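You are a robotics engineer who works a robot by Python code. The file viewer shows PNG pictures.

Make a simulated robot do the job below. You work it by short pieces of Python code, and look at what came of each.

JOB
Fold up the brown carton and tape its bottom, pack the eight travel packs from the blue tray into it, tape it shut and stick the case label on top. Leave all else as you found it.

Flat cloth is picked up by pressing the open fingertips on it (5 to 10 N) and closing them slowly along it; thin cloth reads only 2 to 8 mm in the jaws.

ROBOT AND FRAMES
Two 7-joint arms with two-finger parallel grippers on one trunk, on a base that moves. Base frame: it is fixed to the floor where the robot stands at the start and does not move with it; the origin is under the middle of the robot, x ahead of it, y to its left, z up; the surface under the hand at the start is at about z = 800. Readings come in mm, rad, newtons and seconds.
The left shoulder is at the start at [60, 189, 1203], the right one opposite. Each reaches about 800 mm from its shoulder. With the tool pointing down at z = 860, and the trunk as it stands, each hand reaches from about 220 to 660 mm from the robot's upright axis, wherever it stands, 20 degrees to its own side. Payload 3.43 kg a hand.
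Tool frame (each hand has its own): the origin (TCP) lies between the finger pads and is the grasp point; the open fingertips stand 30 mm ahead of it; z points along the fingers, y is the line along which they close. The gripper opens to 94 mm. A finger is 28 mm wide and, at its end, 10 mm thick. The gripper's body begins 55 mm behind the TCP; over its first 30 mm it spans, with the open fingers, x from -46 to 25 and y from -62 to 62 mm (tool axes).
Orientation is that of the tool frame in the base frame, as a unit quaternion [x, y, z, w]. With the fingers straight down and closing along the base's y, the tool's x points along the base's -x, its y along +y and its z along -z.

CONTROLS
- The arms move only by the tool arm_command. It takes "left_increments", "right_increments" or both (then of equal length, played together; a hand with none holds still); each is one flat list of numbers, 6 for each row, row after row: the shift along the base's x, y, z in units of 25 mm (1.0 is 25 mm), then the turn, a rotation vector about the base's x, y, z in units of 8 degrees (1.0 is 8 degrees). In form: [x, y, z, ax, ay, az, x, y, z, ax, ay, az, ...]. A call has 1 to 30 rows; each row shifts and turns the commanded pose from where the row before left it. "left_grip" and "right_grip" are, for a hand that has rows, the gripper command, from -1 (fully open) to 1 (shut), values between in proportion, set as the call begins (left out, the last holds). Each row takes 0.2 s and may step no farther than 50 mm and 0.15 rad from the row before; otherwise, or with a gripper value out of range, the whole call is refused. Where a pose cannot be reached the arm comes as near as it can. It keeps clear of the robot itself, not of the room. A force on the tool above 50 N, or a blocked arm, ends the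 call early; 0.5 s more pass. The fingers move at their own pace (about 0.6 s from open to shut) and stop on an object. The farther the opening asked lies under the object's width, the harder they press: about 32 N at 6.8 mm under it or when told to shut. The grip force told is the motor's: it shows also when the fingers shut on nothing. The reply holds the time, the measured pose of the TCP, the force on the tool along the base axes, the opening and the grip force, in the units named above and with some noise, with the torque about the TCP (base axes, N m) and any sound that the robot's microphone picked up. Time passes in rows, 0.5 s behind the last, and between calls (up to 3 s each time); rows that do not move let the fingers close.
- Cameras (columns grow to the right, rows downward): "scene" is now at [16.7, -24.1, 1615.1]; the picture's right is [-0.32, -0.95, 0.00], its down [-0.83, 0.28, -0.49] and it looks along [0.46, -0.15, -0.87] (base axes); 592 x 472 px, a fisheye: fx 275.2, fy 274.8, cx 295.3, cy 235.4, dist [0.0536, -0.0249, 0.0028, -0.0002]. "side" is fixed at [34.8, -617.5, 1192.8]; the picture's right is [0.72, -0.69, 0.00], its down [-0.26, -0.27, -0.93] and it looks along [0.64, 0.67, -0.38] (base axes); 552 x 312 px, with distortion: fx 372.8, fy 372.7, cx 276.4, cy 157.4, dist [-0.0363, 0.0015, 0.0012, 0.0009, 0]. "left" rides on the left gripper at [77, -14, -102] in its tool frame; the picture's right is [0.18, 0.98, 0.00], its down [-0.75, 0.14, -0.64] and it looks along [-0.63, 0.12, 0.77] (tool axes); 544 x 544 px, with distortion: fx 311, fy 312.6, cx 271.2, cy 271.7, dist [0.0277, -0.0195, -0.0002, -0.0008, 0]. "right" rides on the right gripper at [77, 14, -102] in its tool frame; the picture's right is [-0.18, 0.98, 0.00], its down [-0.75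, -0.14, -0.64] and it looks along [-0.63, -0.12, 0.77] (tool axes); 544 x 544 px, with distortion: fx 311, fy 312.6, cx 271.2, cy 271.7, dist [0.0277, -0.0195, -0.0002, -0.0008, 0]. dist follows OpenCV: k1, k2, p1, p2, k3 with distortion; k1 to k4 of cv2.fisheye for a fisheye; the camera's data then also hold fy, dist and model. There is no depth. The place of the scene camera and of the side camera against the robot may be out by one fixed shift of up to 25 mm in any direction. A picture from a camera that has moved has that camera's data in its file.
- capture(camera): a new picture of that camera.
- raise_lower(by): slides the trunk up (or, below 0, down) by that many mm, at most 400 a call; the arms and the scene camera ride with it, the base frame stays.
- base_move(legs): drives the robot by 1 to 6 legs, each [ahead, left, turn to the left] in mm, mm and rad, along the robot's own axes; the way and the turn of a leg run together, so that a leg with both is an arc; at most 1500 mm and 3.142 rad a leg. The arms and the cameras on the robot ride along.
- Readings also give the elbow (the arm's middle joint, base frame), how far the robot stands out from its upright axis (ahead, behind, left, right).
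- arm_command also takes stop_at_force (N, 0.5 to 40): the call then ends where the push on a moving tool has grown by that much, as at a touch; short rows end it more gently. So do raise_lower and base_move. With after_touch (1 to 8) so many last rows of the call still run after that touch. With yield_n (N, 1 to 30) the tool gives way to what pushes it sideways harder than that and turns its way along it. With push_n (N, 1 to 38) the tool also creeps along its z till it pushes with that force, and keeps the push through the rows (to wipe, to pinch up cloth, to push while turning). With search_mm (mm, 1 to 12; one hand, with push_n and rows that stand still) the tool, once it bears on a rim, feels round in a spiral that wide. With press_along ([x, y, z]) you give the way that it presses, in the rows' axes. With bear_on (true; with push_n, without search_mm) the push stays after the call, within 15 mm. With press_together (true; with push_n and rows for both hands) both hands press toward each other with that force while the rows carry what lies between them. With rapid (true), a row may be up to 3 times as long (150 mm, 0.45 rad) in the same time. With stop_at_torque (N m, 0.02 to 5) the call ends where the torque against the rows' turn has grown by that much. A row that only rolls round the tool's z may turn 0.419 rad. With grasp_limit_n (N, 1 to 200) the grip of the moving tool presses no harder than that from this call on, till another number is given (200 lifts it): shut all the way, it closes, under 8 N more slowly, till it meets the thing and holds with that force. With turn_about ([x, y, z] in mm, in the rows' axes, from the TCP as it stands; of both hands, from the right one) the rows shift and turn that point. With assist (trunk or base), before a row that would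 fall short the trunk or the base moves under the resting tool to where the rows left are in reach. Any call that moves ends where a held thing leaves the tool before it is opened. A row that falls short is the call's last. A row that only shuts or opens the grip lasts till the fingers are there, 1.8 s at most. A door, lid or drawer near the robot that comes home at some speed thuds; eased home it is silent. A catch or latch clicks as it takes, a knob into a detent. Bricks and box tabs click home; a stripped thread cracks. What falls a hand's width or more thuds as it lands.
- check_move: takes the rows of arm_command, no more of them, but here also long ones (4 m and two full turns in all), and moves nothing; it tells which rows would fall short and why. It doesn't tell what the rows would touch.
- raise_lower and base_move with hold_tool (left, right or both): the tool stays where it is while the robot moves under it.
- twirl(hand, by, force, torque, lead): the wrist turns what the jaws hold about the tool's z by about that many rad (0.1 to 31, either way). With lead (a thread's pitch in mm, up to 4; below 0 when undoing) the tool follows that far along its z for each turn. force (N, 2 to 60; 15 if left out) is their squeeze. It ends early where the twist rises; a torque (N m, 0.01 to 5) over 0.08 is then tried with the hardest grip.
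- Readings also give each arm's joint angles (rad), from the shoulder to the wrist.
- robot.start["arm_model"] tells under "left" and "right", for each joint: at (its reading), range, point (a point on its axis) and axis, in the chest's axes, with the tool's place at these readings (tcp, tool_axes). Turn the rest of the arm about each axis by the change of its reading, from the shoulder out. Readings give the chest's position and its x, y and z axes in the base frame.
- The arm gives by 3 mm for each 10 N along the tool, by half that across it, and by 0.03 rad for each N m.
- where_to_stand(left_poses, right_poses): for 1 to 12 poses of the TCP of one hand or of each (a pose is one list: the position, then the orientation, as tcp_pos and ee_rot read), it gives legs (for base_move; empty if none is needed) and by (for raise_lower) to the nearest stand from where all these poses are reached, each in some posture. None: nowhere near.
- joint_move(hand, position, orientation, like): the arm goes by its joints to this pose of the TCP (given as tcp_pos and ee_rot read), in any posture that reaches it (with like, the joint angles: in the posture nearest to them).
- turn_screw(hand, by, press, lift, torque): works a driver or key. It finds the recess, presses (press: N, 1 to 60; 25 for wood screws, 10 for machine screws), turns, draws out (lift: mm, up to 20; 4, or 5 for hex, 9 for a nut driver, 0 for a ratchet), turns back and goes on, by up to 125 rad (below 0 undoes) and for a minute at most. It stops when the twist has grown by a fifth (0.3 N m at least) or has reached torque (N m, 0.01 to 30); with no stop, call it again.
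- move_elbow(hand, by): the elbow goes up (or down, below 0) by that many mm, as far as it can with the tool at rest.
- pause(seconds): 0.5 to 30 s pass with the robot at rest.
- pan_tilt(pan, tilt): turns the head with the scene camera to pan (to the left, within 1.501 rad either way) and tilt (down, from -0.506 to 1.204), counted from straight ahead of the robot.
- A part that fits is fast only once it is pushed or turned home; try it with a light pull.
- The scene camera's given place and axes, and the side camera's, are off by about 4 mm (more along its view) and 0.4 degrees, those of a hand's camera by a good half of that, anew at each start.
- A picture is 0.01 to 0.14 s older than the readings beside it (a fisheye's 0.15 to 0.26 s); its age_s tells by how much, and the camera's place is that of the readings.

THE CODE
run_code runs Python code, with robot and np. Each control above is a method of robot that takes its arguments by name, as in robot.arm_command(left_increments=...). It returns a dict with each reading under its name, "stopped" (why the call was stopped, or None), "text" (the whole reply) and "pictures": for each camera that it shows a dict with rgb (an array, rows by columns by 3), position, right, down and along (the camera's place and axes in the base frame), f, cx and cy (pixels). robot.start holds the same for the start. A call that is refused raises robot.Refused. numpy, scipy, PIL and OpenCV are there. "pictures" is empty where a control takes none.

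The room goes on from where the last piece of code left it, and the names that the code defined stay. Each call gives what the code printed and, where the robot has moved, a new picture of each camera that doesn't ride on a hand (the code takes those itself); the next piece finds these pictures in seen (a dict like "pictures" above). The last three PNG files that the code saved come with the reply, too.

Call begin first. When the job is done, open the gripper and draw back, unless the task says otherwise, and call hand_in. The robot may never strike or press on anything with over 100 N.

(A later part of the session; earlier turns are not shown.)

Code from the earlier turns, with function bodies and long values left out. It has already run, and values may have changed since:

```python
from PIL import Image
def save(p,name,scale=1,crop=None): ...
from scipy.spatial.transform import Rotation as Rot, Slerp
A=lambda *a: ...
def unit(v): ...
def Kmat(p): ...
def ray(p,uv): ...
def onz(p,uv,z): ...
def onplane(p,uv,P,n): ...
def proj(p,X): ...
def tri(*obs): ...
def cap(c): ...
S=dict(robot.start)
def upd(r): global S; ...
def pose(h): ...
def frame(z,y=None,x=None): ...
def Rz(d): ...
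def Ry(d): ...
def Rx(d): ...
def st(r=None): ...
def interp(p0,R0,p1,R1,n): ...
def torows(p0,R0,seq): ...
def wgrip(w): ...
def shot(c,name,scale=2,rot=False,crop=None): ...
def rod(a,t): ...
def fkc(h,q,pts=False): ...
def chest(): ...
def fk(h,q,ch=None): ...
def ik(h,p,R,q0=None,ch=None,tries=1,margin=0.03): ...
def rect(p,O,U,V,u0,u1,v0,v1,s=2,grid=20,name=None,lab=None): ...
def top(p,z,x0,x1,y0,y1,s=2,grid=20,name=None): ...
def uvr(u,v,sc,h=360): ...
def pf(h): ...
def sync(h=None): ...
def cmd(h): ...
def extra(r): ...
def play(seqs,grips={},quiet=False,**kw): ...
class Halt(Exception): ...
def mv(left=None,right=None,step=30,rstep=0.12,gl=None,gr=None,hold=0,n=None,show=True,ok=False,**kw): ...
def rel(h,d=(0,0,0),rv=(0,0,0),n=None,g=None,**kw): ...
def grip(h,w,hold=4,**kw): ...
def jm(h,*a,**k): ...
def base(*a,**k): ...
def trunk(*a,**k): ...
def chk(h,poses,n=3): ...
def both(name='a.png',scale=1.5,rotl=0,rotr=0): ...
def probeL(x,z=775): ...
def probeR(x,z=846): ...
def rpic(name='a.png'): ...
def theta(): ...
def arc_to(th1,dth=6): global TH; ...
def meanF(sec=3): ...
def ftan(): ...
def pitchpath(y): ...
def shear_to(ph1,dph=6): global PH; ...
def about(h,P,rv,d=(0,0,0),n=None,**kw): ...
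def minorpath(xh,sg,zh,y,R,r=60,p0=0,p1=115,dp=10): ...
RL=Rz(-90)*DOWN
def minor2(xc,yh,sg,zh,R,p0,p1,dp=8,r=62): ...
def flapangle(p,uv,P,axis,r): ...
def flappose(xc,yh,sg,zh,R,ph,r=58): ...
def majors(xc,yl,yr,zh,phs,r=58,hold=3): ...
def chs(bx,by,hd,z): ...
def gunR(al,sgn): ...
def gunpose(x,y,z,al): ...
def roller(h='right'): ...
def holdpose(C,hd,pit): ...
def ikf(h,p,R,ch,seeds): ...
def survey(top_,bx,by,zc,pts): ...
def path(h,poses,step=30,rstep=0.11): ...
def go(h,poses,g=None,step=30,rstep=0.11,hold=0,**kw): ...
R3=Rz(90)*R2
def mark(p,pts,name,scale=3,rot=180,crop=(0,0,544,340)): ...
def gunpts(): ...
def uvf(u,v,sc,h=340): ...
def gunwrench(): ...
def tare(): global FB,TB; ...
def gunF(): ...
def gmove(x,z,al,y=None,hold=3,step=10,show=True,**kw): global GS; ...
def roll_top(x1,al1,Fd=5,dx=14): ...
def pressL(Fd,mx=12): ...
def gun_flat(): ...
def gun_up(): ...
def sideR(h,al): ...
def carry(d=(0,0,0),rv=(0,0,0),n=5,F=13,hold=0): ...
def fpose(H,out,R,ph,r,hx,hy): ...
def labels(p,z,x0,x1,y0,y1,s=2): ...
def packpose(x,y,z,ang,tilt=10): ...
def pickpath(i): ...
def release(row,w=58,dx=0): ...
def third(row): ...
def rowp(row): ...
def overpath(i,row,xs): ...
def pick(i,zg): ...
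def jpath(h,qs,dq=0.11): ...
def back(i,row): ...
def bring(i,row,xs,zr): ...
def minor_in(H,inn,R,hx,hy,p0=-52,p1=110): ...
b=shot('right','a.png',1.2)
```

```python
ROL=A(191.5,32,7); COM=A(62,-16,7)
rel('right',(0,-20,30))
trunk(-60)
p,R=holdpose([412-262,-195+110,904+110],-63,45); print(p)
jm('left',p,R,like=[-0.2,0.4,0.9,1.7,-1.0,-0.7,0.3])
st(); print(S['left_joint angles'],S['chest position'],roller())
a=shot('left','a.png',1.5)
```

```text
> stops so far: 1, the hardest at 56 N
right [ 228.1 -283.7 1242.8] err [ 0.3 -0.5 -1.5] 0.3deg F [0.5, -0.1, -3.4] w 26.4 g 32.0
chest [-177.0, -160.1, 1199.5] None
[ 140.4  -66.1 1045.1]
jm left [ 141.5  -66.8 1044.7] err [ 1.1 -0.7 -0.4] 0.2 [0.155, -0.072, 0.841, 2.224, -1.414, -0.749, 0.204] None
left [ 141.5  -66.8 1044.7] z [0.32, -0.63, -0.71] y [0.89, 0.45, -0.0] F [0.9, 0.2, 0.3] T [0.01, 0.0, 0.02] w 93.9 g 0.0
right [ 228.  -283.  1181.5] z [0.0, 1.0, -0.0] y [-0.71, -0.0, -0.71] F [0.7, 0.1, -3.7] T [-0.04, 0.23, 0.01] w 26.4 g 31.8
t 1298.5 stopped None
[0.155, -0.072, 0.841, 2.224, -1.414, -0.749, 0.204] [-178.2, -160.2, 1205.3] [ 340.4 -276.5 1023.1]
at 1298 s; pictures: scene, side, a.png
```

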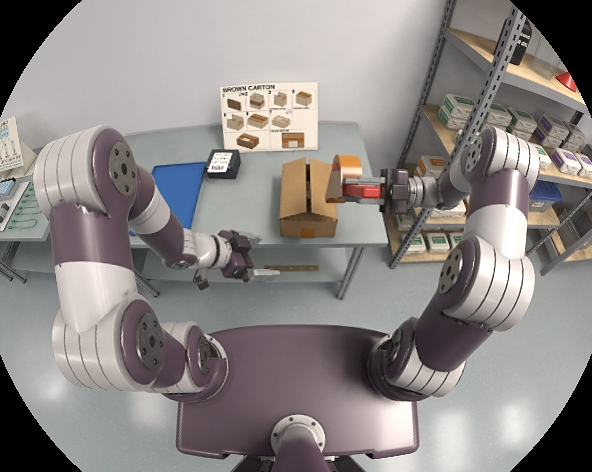

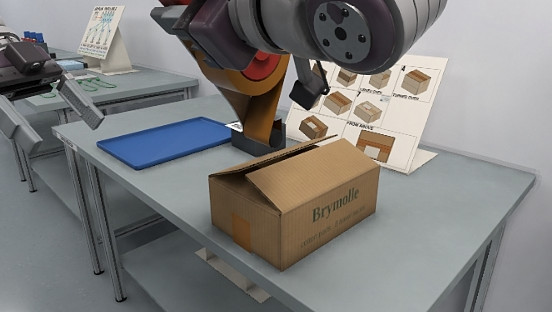

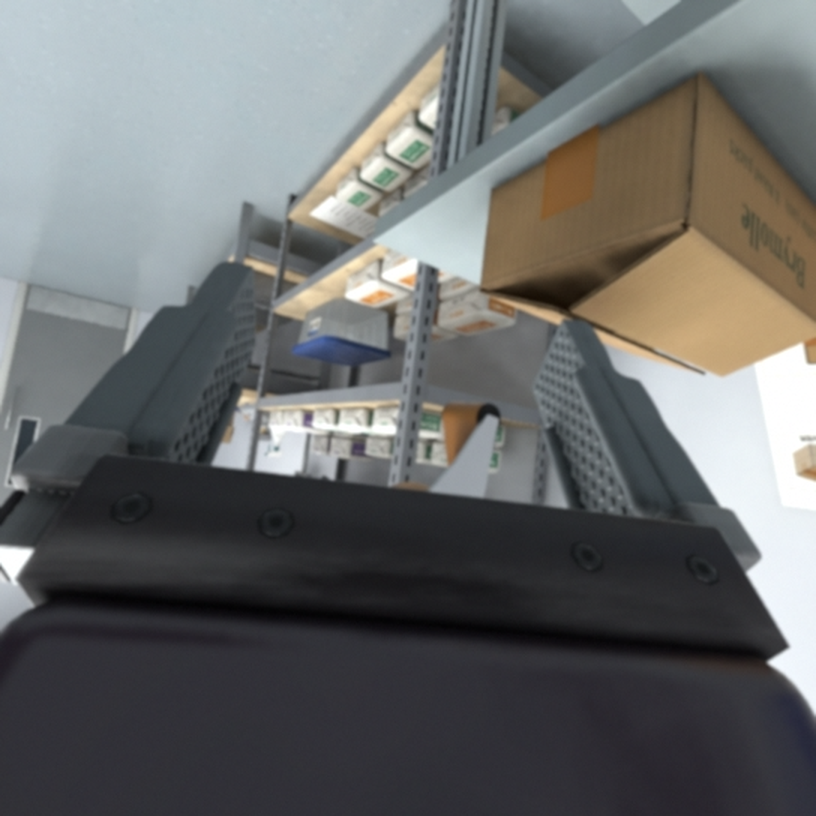

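```python
bx,by_,bh=S['robot x, y, heading']
d=Rz(-np.degrees(bh)).apply([80-bx,-160-by_,0]); base([d[0],d[1],-bh])
rl=roller(); print(rl); st()
GS=(rl[0],rl[1],rl[2],45)
gmove(570,1000,55,y=-195.3,step=20)
a=cap('left')
rl=roller()
rect(a,[0,rl[1]+25,0],[1,0,0],[0,0,1],rl[0]-80,rl[0]+60,rl[2]-50,rl[2]+70,5,10,'b.png',(1,1))
shot('left','a.png',1.5); print(rl)
```

```text
base [89.6, -163.9, -0.006] chest [90.6, -163.9, 1205.5] None
[ 607.2 -289.3 1023. ]
left [ 412.8  -74.8 1044.5] z [0.31, -0.63, -0.71] y [0.9, 0.44, -0.0] F [0.3, -0.3, 0.4] T [0.04, 0.04, 0.04] w 93.9 g 0.0
right [ 495.2 -293.7 1181.7] z [0.02, 1.0, -0.0] y [-0.71, 0.01, -0.7] F [-0.5, -0.2, -3.8] T [-0.04, 0.29, 0.01] w 26.4 g 31.7
t 1300.9 stopped None
  > stops so far: 1, the hardest at 56 N
cmd [ 570.  -195.3 1000.    55. ] roller [ 568.3 -196.  1000.3] Fg [ 0.9 -0.8 -1.2] Fraw [ 1.2 -0.8 -1. ] w 26.4 | L [-1.3, -0.5, -0.7]
[ 568.3 -196.  1000.3]
at 1303 s; pictures: scene, side, b.png, a.png
```

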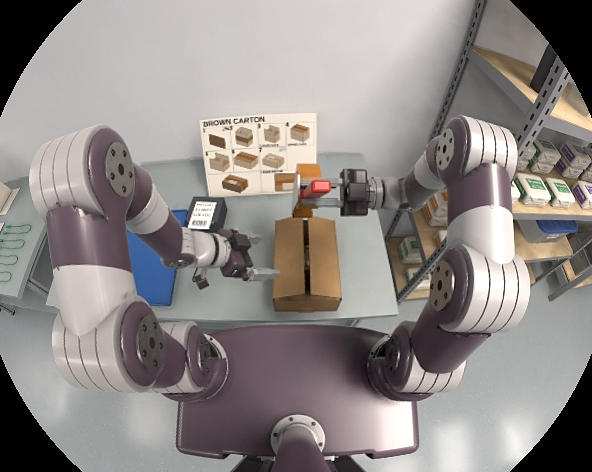

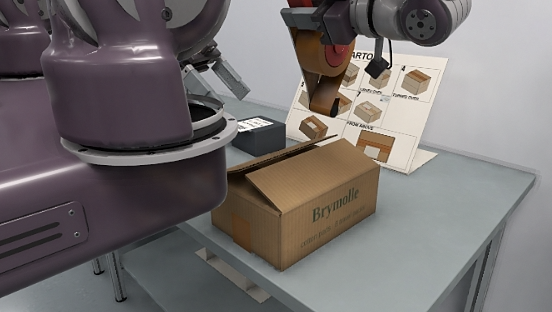

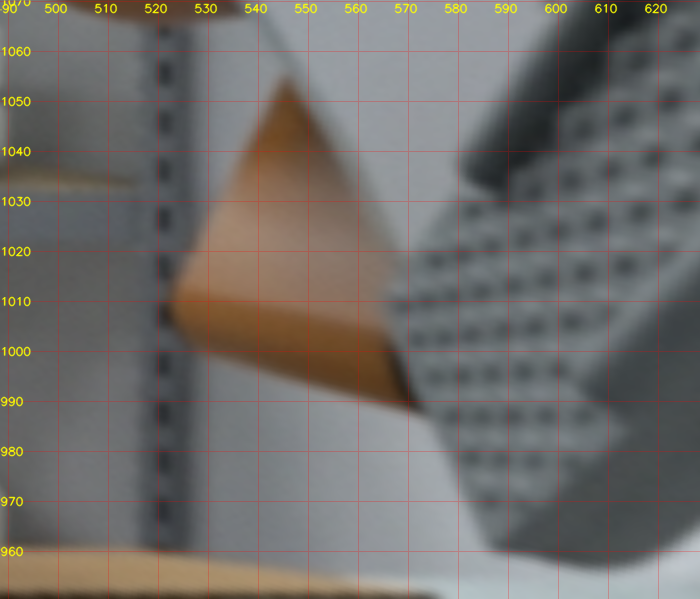

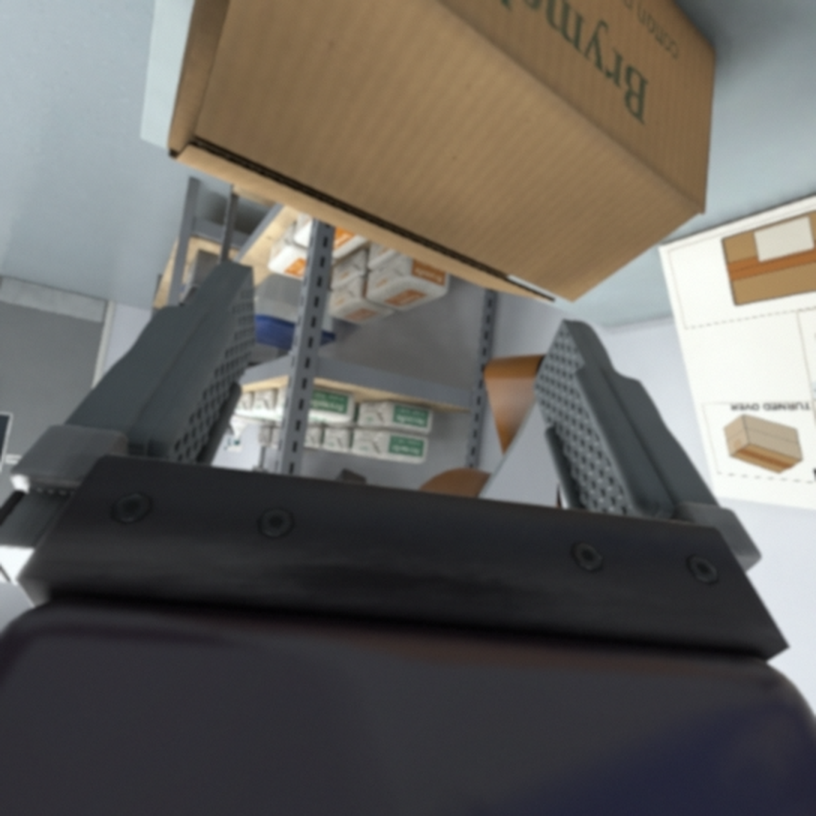

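```python
views=[]
for i,(x,z) in enumerate([(535,1000),(455,1000)]):
    gmove(x,z,55,step=20)
    a=cap('left'); rl=roller(); views.append((a,rl))
    rect(a,[0,rl[1]+25,0],[1,0,0],[0,0,1],rl[0]-60,rl[0]+50,rl[2]-30,rl[2]+60,6,10,'bc'[i]+'.png',(1,1)); print(rl,a['position'])
```

```text
> stops so far: 1, the hardest at 56 N
cmd [ 535.  -195.3 1000.    55. ] roller [ 532.3 -196.5 1001.5] Fg [-0.3  0.1  0.8] Fraw [0.4 0.1 1.1] w 26.4 | L [-0.3, 0.2, 0.4]
[ 532.3 -196.5 1001.5] [ 341.2   32.7 1062.4]
  > stops so far: 1, the hardest at 56 N
cmd [ 455.  -195.3 1000.    55. ] roller [ 450.9 -196.6 1001. ] Fg [-0.   1.2 -0.1] Fraw [-0.2  1.2 -0.2] w 26.4 | L [0.3, 0.9, -0.7]
[ 450.9 -196.6 1001. ] [ 341.3   32.7 1062.4]
at 1306 s; pictures: scene, side, b.png, c.png
```

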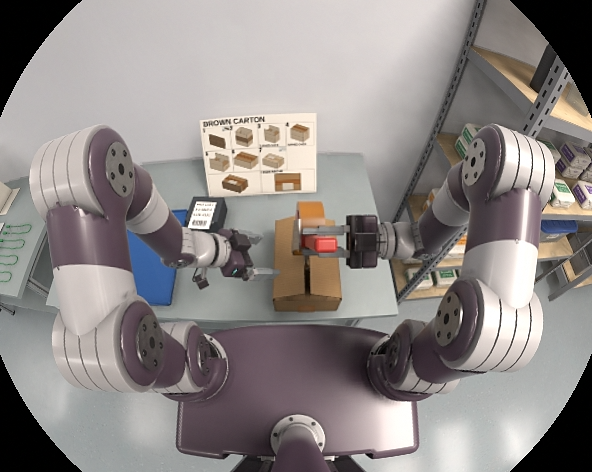

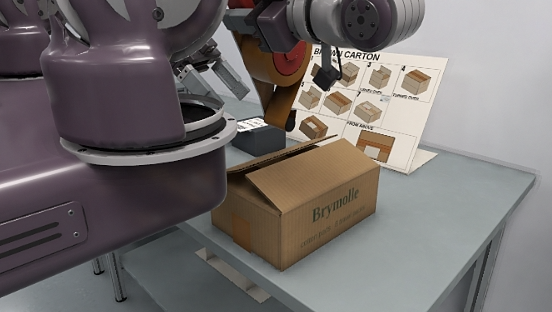

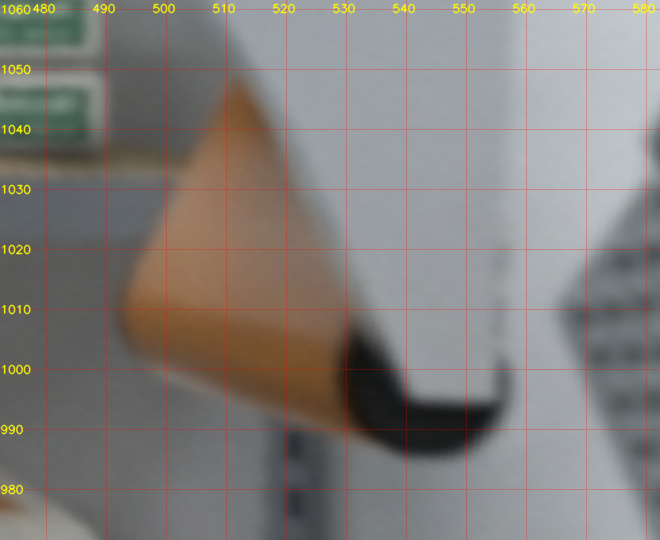

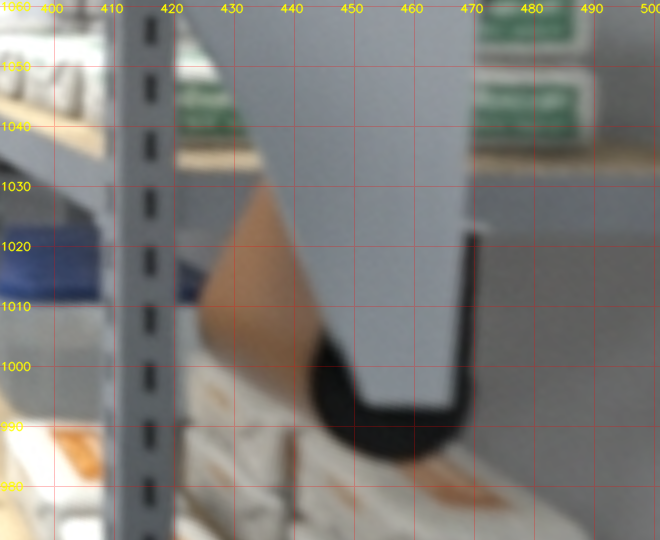

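```python
gmove(535,1000,55,step=20)
PL0=cmd('left')
rl=roller(); ims=[]
for dx in (0,190,330):
    mv(left=(PL0[0]+A(dx,10,0),Rz(-dx/330*35)*PL0[1]),hold=3)
    a=cap('left'); print(a['position'])
    ims.append(rect(a,[0,rl[1]+25,0],[1,0,0],[0,0,1],rl[0]-45,rl[0]+45,rl[2]-30,rl[2]+50,6,10,None,(1,1)))
Image.fromarray(np.hstack(ims)).save('a.png'); print(rl,roller())
mv(left=PL0)
```

```text
> stops so far: 1, the hardest at 56 N
cmd [ 535.  -195.3 1000.    55. ] roller [ 533.8 -194.2 1002.1] Fg [-0.2 -0.1  0.3] Fraw [ 0.2 -0.1  0.5] w 26.4 | L [-0.4, 0.5, 0.4]
  > stops so far: 1, the hardest at 56 N
left [ 409.5  -65.5 1044. ] err [-3.3 -0.7 -0.5] 0.1deg F [-0.2, 0.0, 0.2] w 93.9 g 0.1
[ 342.5   43.5 1062.3]
  > stops so far: 1, the hardest at 56 N
left [ 599.4  -66.6 1046.6] err [-3.4 -1.8  2.1] 0.3deg F [0.3, 0.5, 0.6] w 93.9 g 0.0
[ 572.9   59.2 1065.1]
  > left hand out of reach, approached as far as the arm can: row 5 (row 5: the arm is stretched; short by 18.0 mm and 0.035 rad) | stops so far: 1, the hardest at 56 N
left [ 724.   -65.4 1044.6] err [-18.8  -0.6   0.1] 1.7deg F [0.6, -0.8, 0.4] w 93.9 g 0.2
Traceback (most recent call last):
  File "code141", line 5, in <module>
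    mv(left=(PL0[0]+A(dx,10,0),Rz(-dx/330*35)*PL0[1]),hold=3)
    ~~^^^^^^^^^^^^^^^^^^^^^^^^^^^^^^^^^^^^^^^^^^^^^^^^^^^^^^^
  File "code14", line 50, in mv
    if r['bad'] and not ok and 'stop_at_force' not in kw: raise Halt('move ended early')
                                                          ^^^^^^^^^^^^^^^^^^^^^^^^^^^^^^
Halt: move ended early
at 1312 s; pictures: scene, side
```

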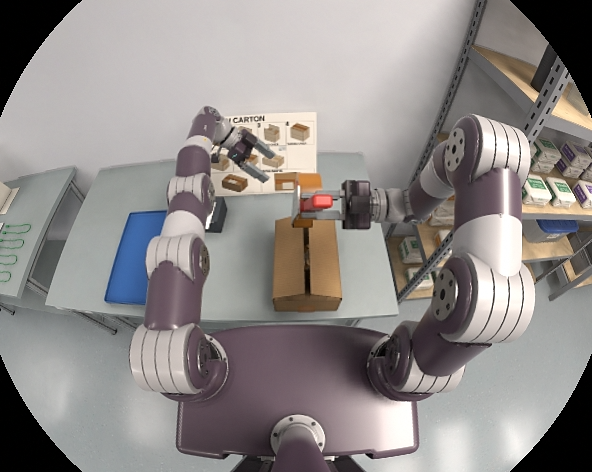

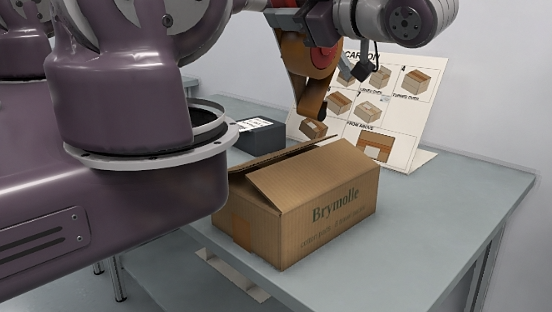

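```python
a=cap('left'); print(a['position'])
ims.append(rect(a,[0,rl[1]+25,0],[1,0,0],[0,0,1],rl[0]-45,rl[0]+45,rl[2]-30,rl[2]+50,6,10,None,(1,1)))
Image.fromarray(np.hstack(ims)).save('a.png'); print(rl,roller())
mv(left=PL0); print(S['left_joint angles'])
```

```text
[ 727.    64.  1063.3]
[ 533.8 -194.2 1002.1] [ 533.6 -194.  1000.4]
  > stops so far: 1, the hardest at 56 N
left [ 411.4  -73.8 1045.4] err [-1.4  1.   0.9] 0.3deg F [-0.1, -0.5, -0.5] w 93.9 g 0.0
[0.162, -0.337, 1.134, 2.039, -1.592, -0.74, 0.443]
at 1315 s; pictures: scene, side, a.png
```

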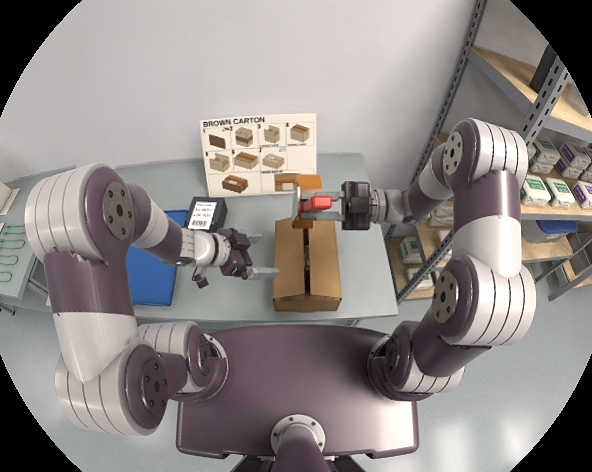

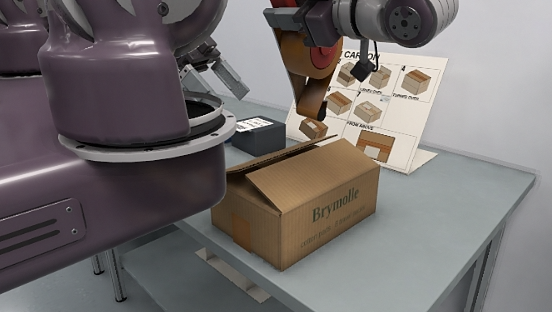

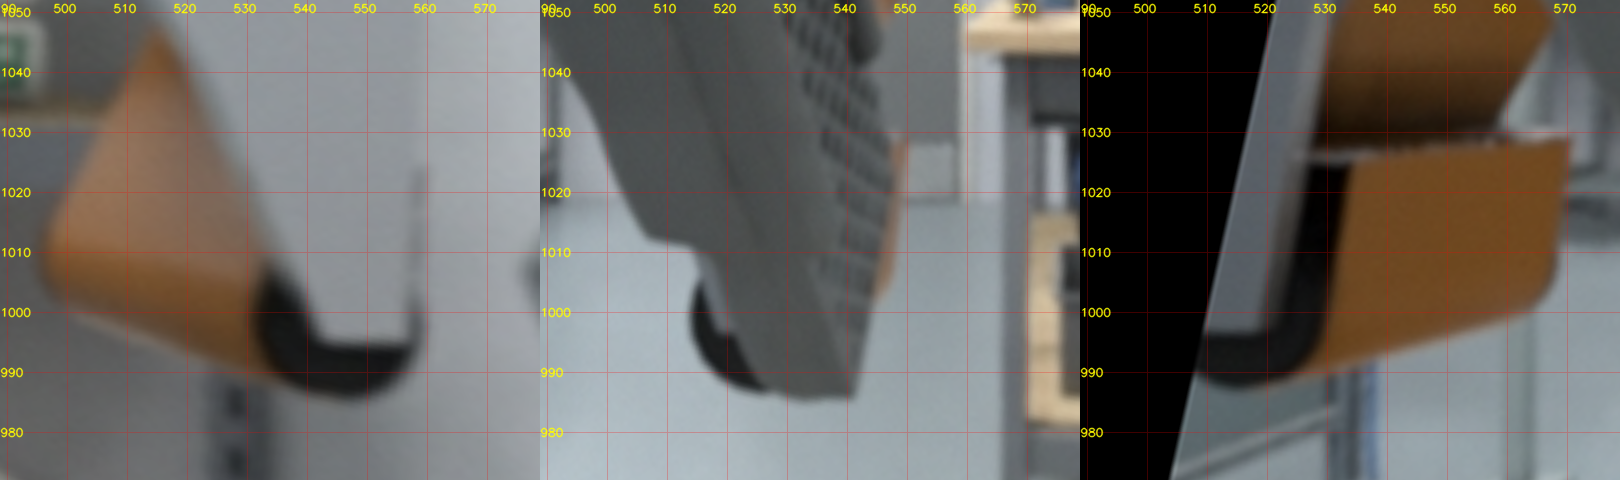

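```python
SLP=Rot.from_rotvec([0,-np.radians(4.2),0])
ROL=A(189.5,33,21); COM=A(62,-16,11)
def gunpose(x,y,z,al):
    a=np.radians(al); R=frame([0,1,0],x=[np.cos(a),0,-np.sin(a)])*SLP.inv(); return A(x,y,z)-R.apply(ROL),R
print(SLP.apply([191.5,32,7]))
mv(right=gunpose(535,-195,1000,55),step=8,rstep=0.03,hold=3); GS=(535,-195,1000,55)
rl=roller(); ims=[]
for dx,rz in ((0,0),(150,-25),(270,-45)):
    mv(left=(PL0[0]+A(dx,0,0),Rz(rz)*PL0[1]),hold=3,ok=True)
    a=cap('left'); print(a['position'])
    ims.append(rect(a,[0,rl[1]+26,0],[1,0,0],[0,0,1],rl[0]-45,rl[0]+45,rl[2]-30,rl[2]+50,6,10,None,(1,1)))
Image.fromarray(np.hstack(ims)).save('a.png'); print(rl,roller())
mv(left=PL0); print(S['left_joint angles'])
```

```text
[190.5  32.   21. ]
  > stops so far: 1, the hardest at 56 N
right [ 449.9 -202.2 1174.4] err [-2.8 -0.1 -0.6] 0.4deg F [-1.1, 0.5, -4.2] w 26.4 g 32.0
  > stops so far: 1, the hardest at 56 N
left [ 411.7  -74.4 1045.3] err [-1.1  0.4  0.8] 0.2deg F [-0.1, 1.0, -0.2] w 93.9 g 0.0
[ 344.6   34.8 1062.6]
  > stops so far: 1, the hardest at 56 N
left [ 560.8  -77.1 1046.1] err [-2.  -2.3  1.6] 0.3deg F [-0.8, 0.9, -0.3] w 93.9 g 0.1
[ 543.6   49.4 1063.7]
  > stops so far: 1, the hardest at 56 N
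left [ 678.8  -72.3 1044.1] err [-4.   2.5 -0.4] 0.5deg F [-0.1, -0.5, 0.2] w 93.9 g 0.1
[ 708.3   51.9 1062.3]
[ 531.7 -196.   999.2] [ 532.2 -195.3  999.5]
  > stops so far: 1, the hardest at 56 N
left [ 408.   -74.5 1046.1] err [-4.8  0.3  1.6] 0.3deg F [0.1, 0.3, -1.2] w 93.9 g 0.0
[0.159, -0.204, 0.991, 2.14, -1.491, -0.74, 0.304]
at 1324 s; pictures: scene, side, a.png
```

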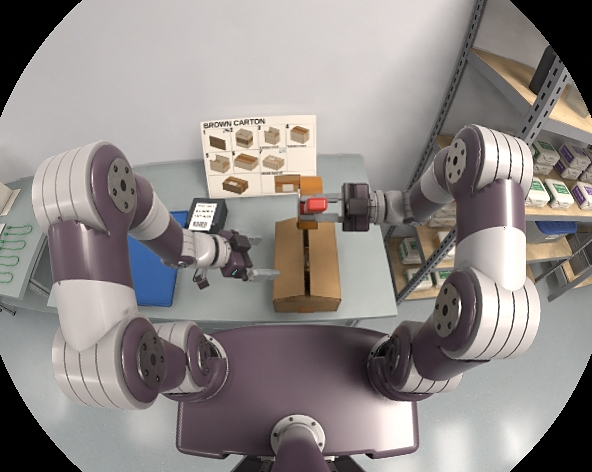

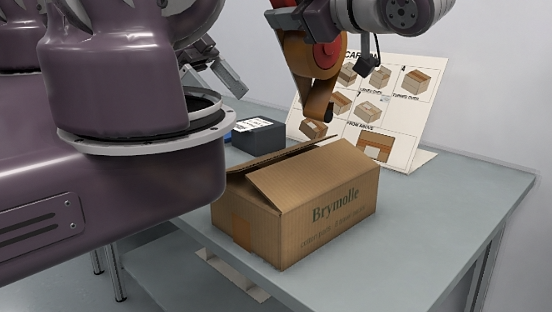

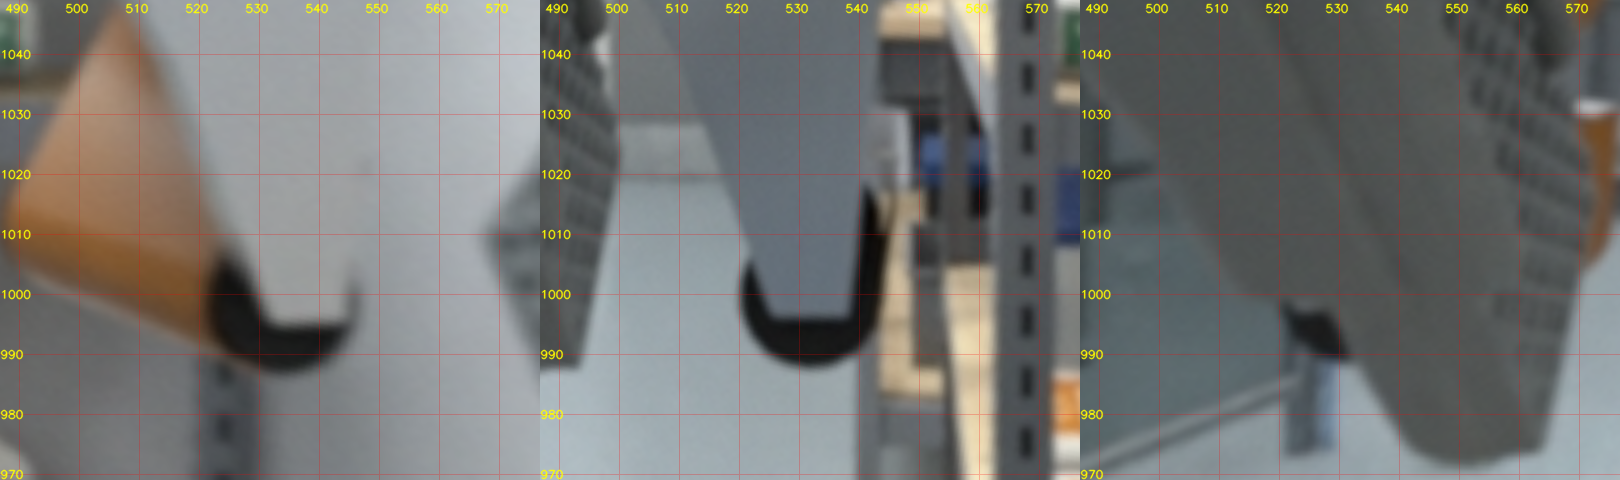

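```python
SEAM=-195.3; TOP=904.5
print(chk('right',[gunpose(660,SEAM,985,102),gunpose(655,SEAM,861,102),gunpose(628,SEAM,861,102),gunpose(611,SEAM,917,45),gunpose(495,SEAM,917,50)],4))
gmove(660,985,102,y=SEAM,step=20)
p,R=holdpose([414,SEAM,TOP],-63,45); print(p)
go('left',[(p+A(0,0,75),R)],hold=2)
a=shot('left','a.png',1.5)
mv(left=(p+A(0,0,4),R),step=8,hold=2,stop_at_force=22)
pressL(19)
a=shot('left','b.png',1.5)
```

```text
right hand would fall short: row 8 (row 8: the arm is stretched; short by 31.0 mm and 0.0 rad; another posture of the arm reaches the last pose; with assist the robot looks for a place from which the rows are in reach)
  > stops so far: 1, the hardest at 56 N
cmd [ 660.  -195.3  985.   102. ] roller [ 657.6 -193.9  987.7] Fg [0.5 0.2 0.9] Fraw [-0.1  0.2  1.1] w 26.4 | L [-0.3, -0.7, 0.1]
[ 404.4 -176.4  935.6]
  > stops so far: 1, the hardest at 56 N
left [ 400.5 -174.4 1012.7] F [0.5 0.2 0.1] T [-0.02, 0.0, 0.0] w 93.9 
  q [-0.356, -0.072, 1.068, 2.065, -0.799, -0.731, 0.087]
  > stops so far: 1, the hardest at 56 N
left [ 401.3 -177.1  941.8] err [-3.1 -0.7  2.2] 0.4deg F [0.2, -2.3, 4.9] w 93.8 g 0.1
  > stops so far: 1, the hardest at 56 N
  > stops so far: 1, the hardest at 56 N
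  > stops so far: 1, the hardest at 56 N
  > stops so far: 1, the hardest at 56 N
  > stops so far: 1, the hardest at 56 N
  > stops so far: 1, the hardest at 56 N
  > stops so far: 1, the hardest at 56 N
  > stops so far: 1, the hardest at 56 N
  > stops so far: 1, the hardest at 56 N
left [ 401.8 -177.   935.6] F [-0.2  0.9 23.5] T [-0.31, 0.01, 0.01] w 93.7
at 1341 s; pictures: scene, side, a.png, b.png
```

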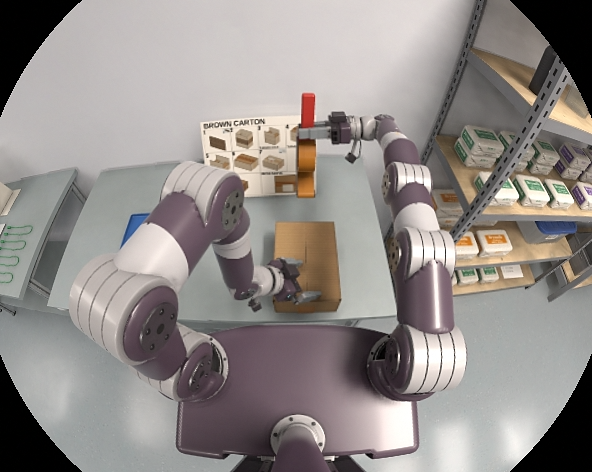

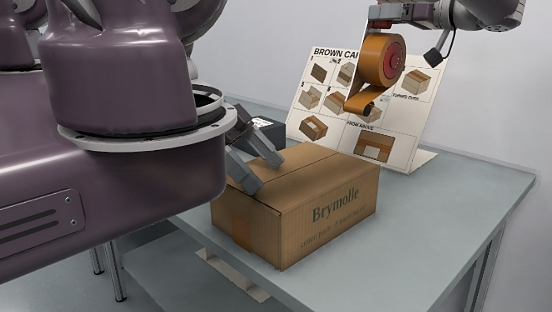

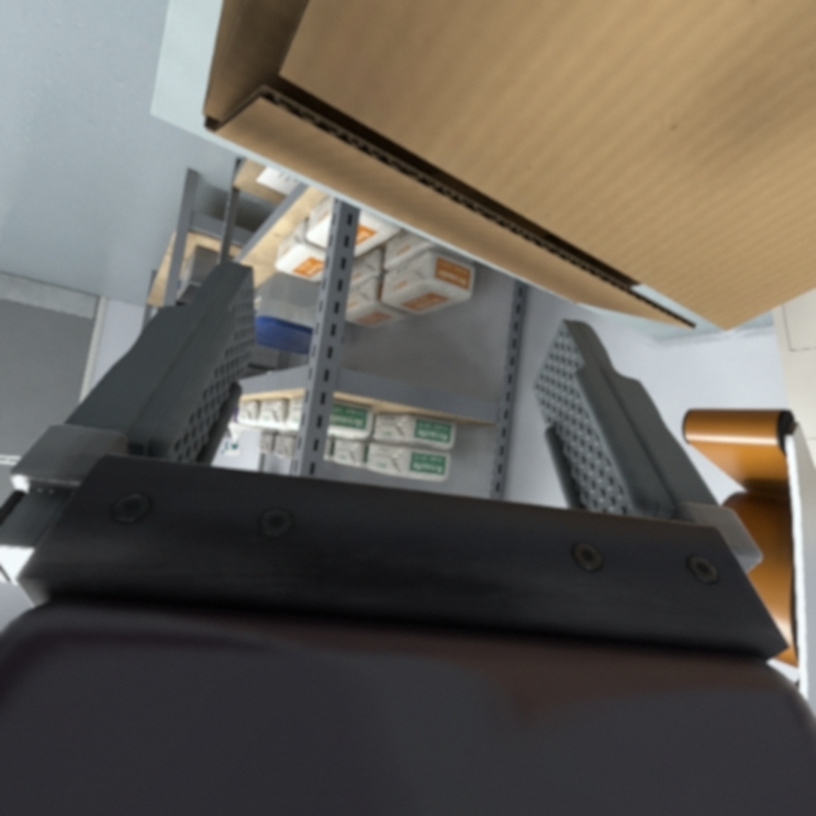

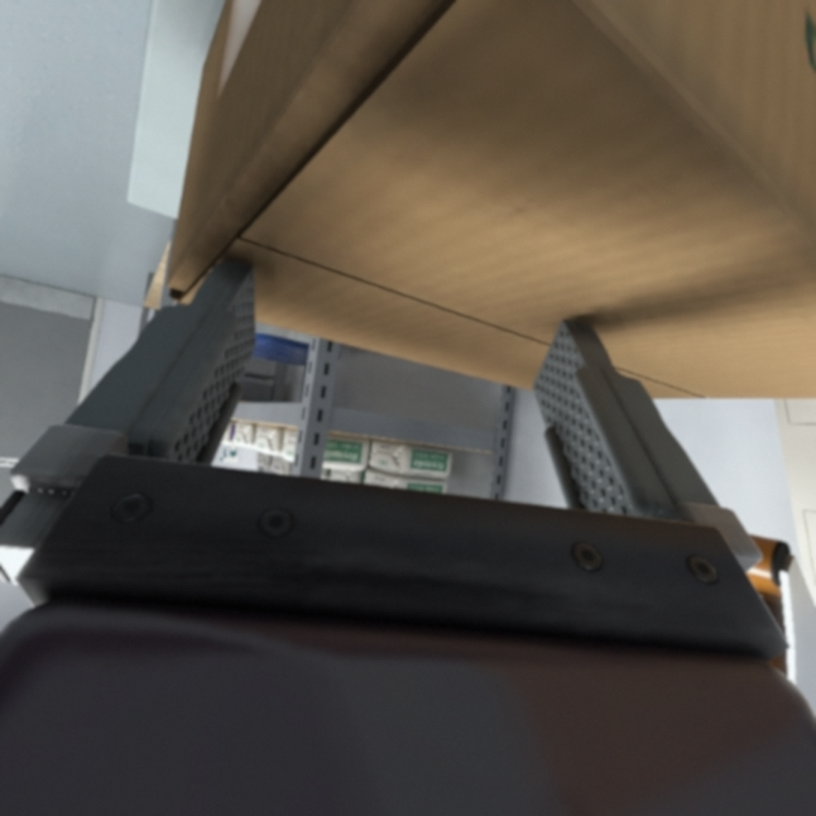

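```python
print(S['chest position'],S['right_joint angles'],S['right_elbow'])
for x,z,al in [(655,861,102),(645,861,102),(638,861,102),(628,861,102),(638,861,98),(638,861,95)]:
    print((x,z,al),chk('right',[gunpose(x+3,SEAM,930,al),gunpose(x,SEAM,z,al)],3))
sc=cap('scene'); top(sc,904,320,680,-320,-60,2.5,20,'a.png')
a=cap('left'); top(a,904.5,320,680,-320,-60,2.5,20,'b.png')
```

```text
[89.0, -162.6, 1209.1] [0.084, 1.393, -0.003, 0.487, -1.674, -1.655, 1.461] [462.4, -379.8, 1230.2]
(655, 861, 102) right hand would fall short: row 6 (row 6: the arm is stretched; short by 24.0 mm and 0.0 rad; the last pose is in reach with the trunk moved by -50.0 mm; with assist the robot looks for a place from which the rows are in reach)
(645, 861, 102) every row is in reach
(638, 861, 102) every row is in reach
(628, 861, 102) every row is in reach
(638, 861, 98) every row is in reach
(638, 861, 95) every row is in reach
at 1341 s; pictures: scene, side, a.png, b.png
```

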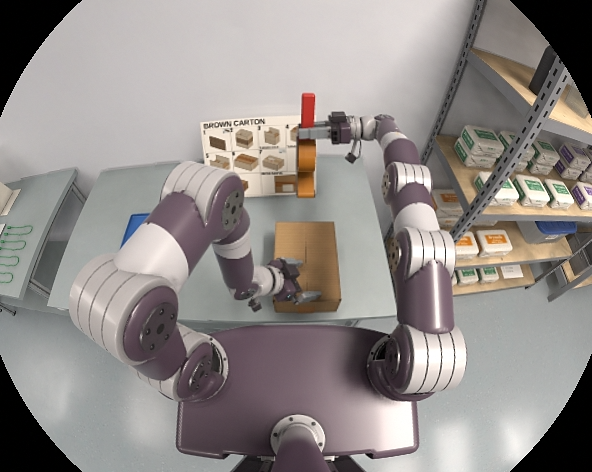

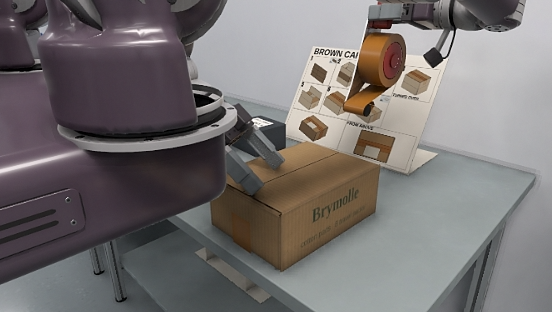

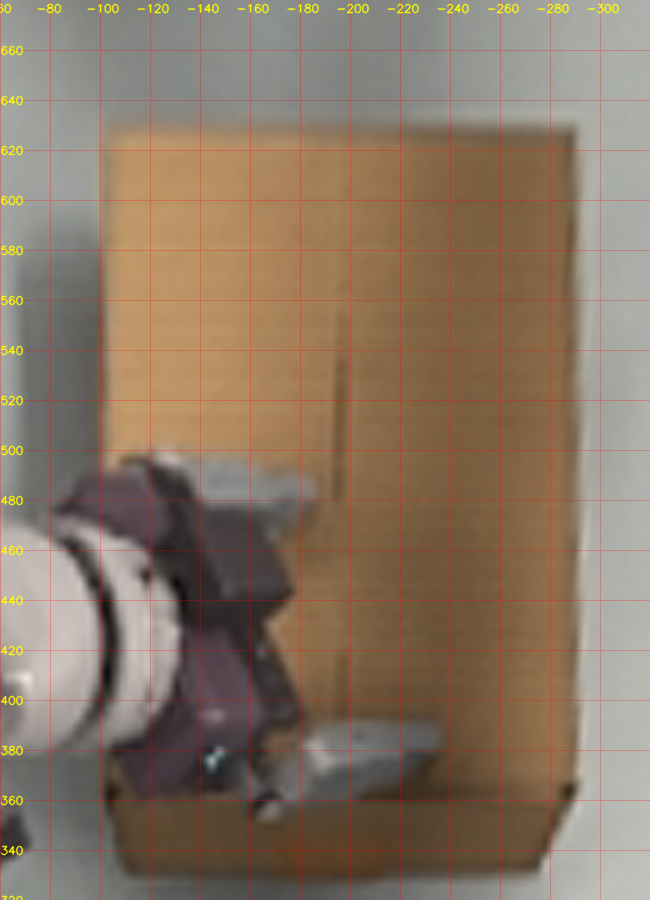

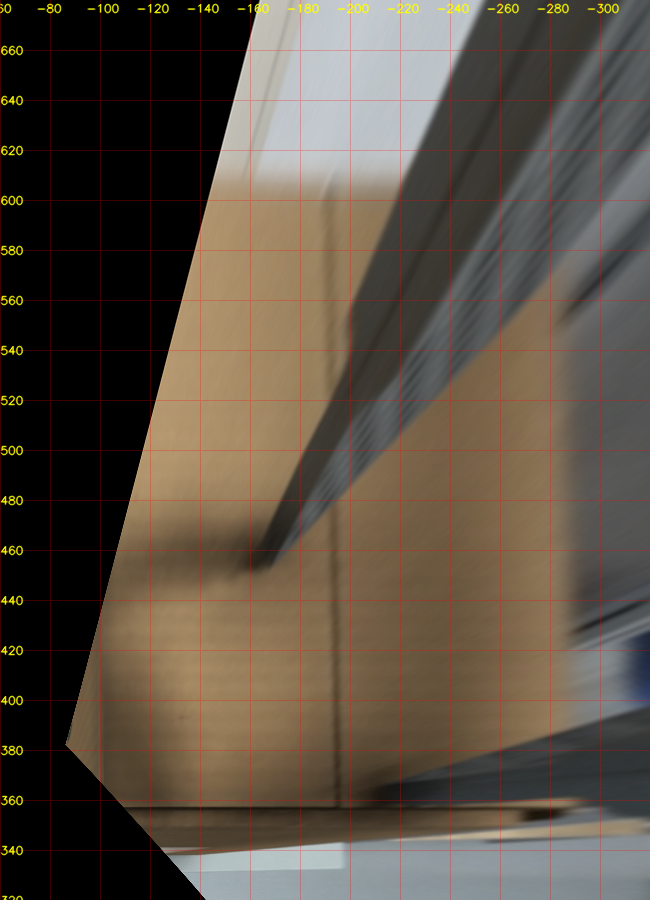

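```python
_extra=extra
def extra(r): return [e for e in _extra(r) if not e.startswith('stops so far')]
SEAM=-194.5
gmove(645,930,102,y=SEAM,step=15)
gmove(640,855,102,step=12)
tare()
x=640
for i in range(14):
    x-= 3 if x>633 else 1.2
    F=gmove(x,855,102,step=3)
    if F[0]>5: break
shot('side','a.png',4,crop=(320,100,440,220))
```

```text
cmd [ 645.  -194.5  930.   102. ] roller [ 642.9 -193.   929.6] Fg [-0.2 -0.5 -0.2] Fraw [ 0.7 -0.5 -0.5] w 26.4 | L [-0.6, 0.1, 22.2]
cmd [ 640.  -194.5  855.   102. ] roller [ 637.7 -193.   855. ] Fg [ 0.2 -0.1  0.3] Fraw [ 0.6 -0.1  0.2] w 26.4 | L [-0.5, 0.0, 23.5]
tare [ 0.5 -0.2  0.4] [0.02, 0.01, 0.02]
cmd [ 637.  -194.5  855.   102. ] roller [ 636.4 -193.7  856.5] Fg [-0.  -0.1 -0.2] Fraw [ 0.  -0.1 -0.3] w 26.4 | L [-0.6, 0.2, 22.5]
cmd [ 634.  -194.5  855.   102. ] roller [ 631.9 -195.   856.2] Fg [-0.3  0.1 -0.7] Fraw [-0.3  0.1 -0.7] w 26.4 | L [0.6, -1.0, 24.0]
cmd [ 631.  -194.5  855.   102. ] roller [ 629.9 -193.8  855.8] Fg [0.1 0.  0.4] Fraw [0.8 0.  0.1] w 26.4 | L [0.3, -0.4, 22.4]
cmd [ 629.8 -194.5  855.   102. ] roller [ 628.8 -194.2  853. ] Fg [ 0.4  0.5 -0.3] Fraw [-0.6  0.5  0.1] w 26.4 | L [-1.2, -1.0, 23.4]
cmd [ 628.6 -194.5  855.   102. ] roller [ 629.6 -193.8  853.7] Fg [ 1.6  1.  -0.4] Fraw [ 1.4  1.  -0.4] w 26.4 | L [-0.3, -0.1, 22.8]
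cmd [ 627.4 -194.5  855.   102. ] roller [ 629.3 -193.2  855.2] Fg [ 2.4  0.4 -0.3] Fraw [ 2.8  0.4 -0.5] w 26.4 | L [-1.1, -0.1, 23.8]
cmd [ 626.2 -194.5  855.   102. ] roller [ 628.1 -193.7  855.3] Fg [ 3.2  0.9 -0.2] Fraw [ 3.   0.9 -0.2] w 26.4 | L [0.1, -0.9, 23.2]
cmd [ 625.  -194.5  855.   102. ] roller [ 627.1 -193.8  854.3] Fg [4.  0.8 0.3] Fraw [4.  0.8 0.3] w 26.4 | L [-0.6, -0.2, 23.2]
  > heard: rip
cmd [ 623.8 -194.5  855.   102. ] roller [ 626.8 -193.8  855.6] Fg [5.2 0.8 1.5] Fraw [4.5 0.8 1.7] w 26.4 | L [0.0, 0.1, 23.3]
at 1356 s; pictures: scene, side, a.png
```

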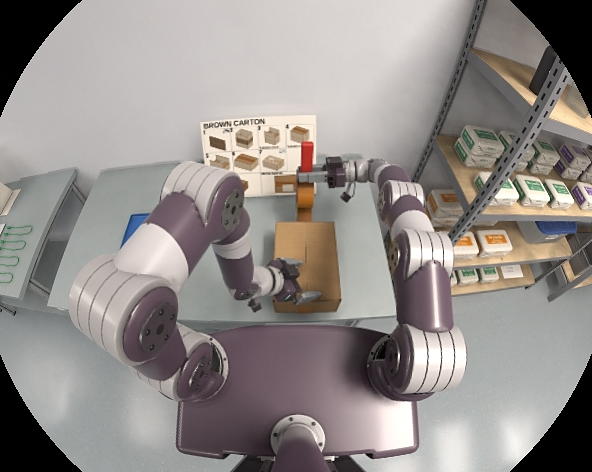

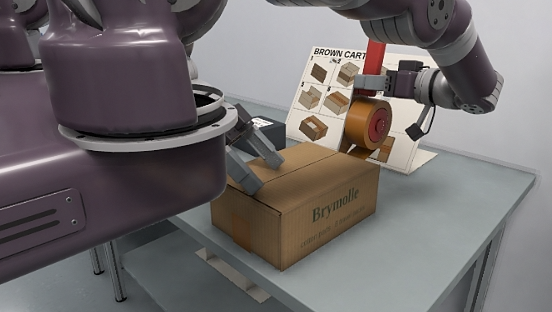

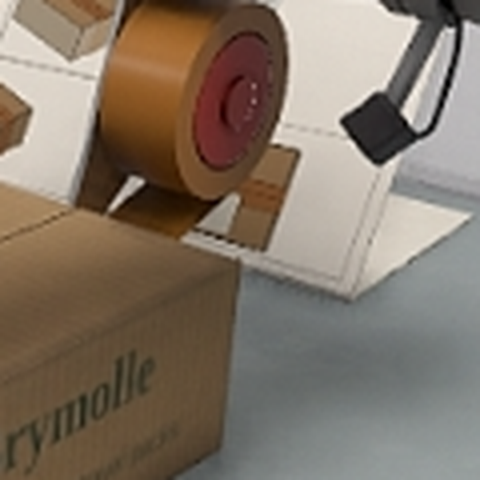

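```python
x=623.3
for z in (862,870,878,886,893,900):
    F=gmove(x,z,102,step=4)
    x+=np.clip((F[0]-5.5)*0.6,-1.2,1.2)
C0=A(611.5,900.5); rr=x-C0[0]; print('rr',rr)
for psi,al in ((22,92),(45,76),(68,60),(90,45)):
    a_=np.radians(psi); n=A(np.cos(a_),np.sin(a_))
    P=C0+rr*n
    F=gmove(P[0],P[1],al,step=4)
    fn=F[0]*n[0]+F[2]*n[1]; rr+=np.clip((fn-5.5)*0.5,-1.5,1.5); print('   fn',round(fn,1),'rr',round(rr,1))
shot('left','a.png',1.5,rot=True)
shot('side','b.png',4,crop=(280,100,420,220))
```

```text
cmd [ 623.3 -194.5  862.   102. ] roller [ 627.3 -194.1  861.9] Fg [ 3.9 -0.2 -0.7] Fraw [ 3.2 -0.2 -0.5] w 26.4 | L [-0.9, 0.2, 23.7]
  > heard: rip
cmd [ 622.4 -194.5  870.   102. ] roller [ 628.3 -193.9  869.7] Fg [ 4.7  0.2 -0.8] Fraw [ 4.   0.2 -0.5] w 26.4 | L [-0.4, -0.3, 23.7]
cmd [ 621.9 -194.5  878.   102. ] roller [ 627.6 -194.9  876.6] Fg [ 4.4  0.5 -1.2] Fraw [ 4.   0.5 -1.1] w 26.4 | L [-0.2, -0.3, 23.9]
  > heard: rip
cmd [ 621.3 -194.5  886.   102. ] roller [ 628.1 -194.4  887.8] Fg [ 5.4  0.  -0.1] Fraw [ 5.8  0.  -0.3] w 26.4 | L [0.1, -0.4, 23.3]
cmd [ 621.2 -194.5  893.   102. ] roller [ 624.6 -195.1  893.1] Fg [ 5.5  0.2 -0.1] Fraw [ 5.3  0.2 -0.1] w 26.4 | L [-1.2, -0.6, 23.9]
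cmd [ 621.2 -194.5  900.   102. ] roller [ 625.8 -194.3  899.9] Fg [ 5.3  0.  -0.5] Fraw [ 5.   0.  -0.4] w 26.4 | L [0.4, 0.2, 23.0]
rr 9.571237907146497
  > heard: rip
cmd [ 620.4 -194.5  904.1   92. ] roller [ 624.1 -194.7  906.8] Fg [5.1 0.2 3.8] Fraw [5.6 0.2 3.7] w 26.4 | L [0.6, -1.3, 23.0]
   fn 6.2 rr 9.9
cmd [ 618.5 -194.5  907.5   76. ] roller [ 621.6 -193.7  908.9] Fg [3.2 0.  6.2] Fraw [3.3 0.  6.2] w 26.4 | L [-0.9, -0.6, 23.2]
   fn 6.7 rr 10.5
cmd [ 615.4 -194.5  910.2   60. ] roller [ 614.3 -192.7  914.2] Fg [ 2.7 -0.6  4.1] Fraw [ 1.9 -0.6  3.8] w 26.4 | L [0.5, 1.3, 24.0]
   fn 4.8 rr 10.1
cmd [ 611.5 -194.5  910.6   45. ] roller [ 612.9 -192.6  915.6] Fg [1.6 0.  5.5] Fraw [1.2 0.  5.2] w 26.4 | L [1.0, 1.0, 23.1]
   fn 5.5 rr 10.2
at 1369 s; pictures: scene, side, a.png, b.png
```

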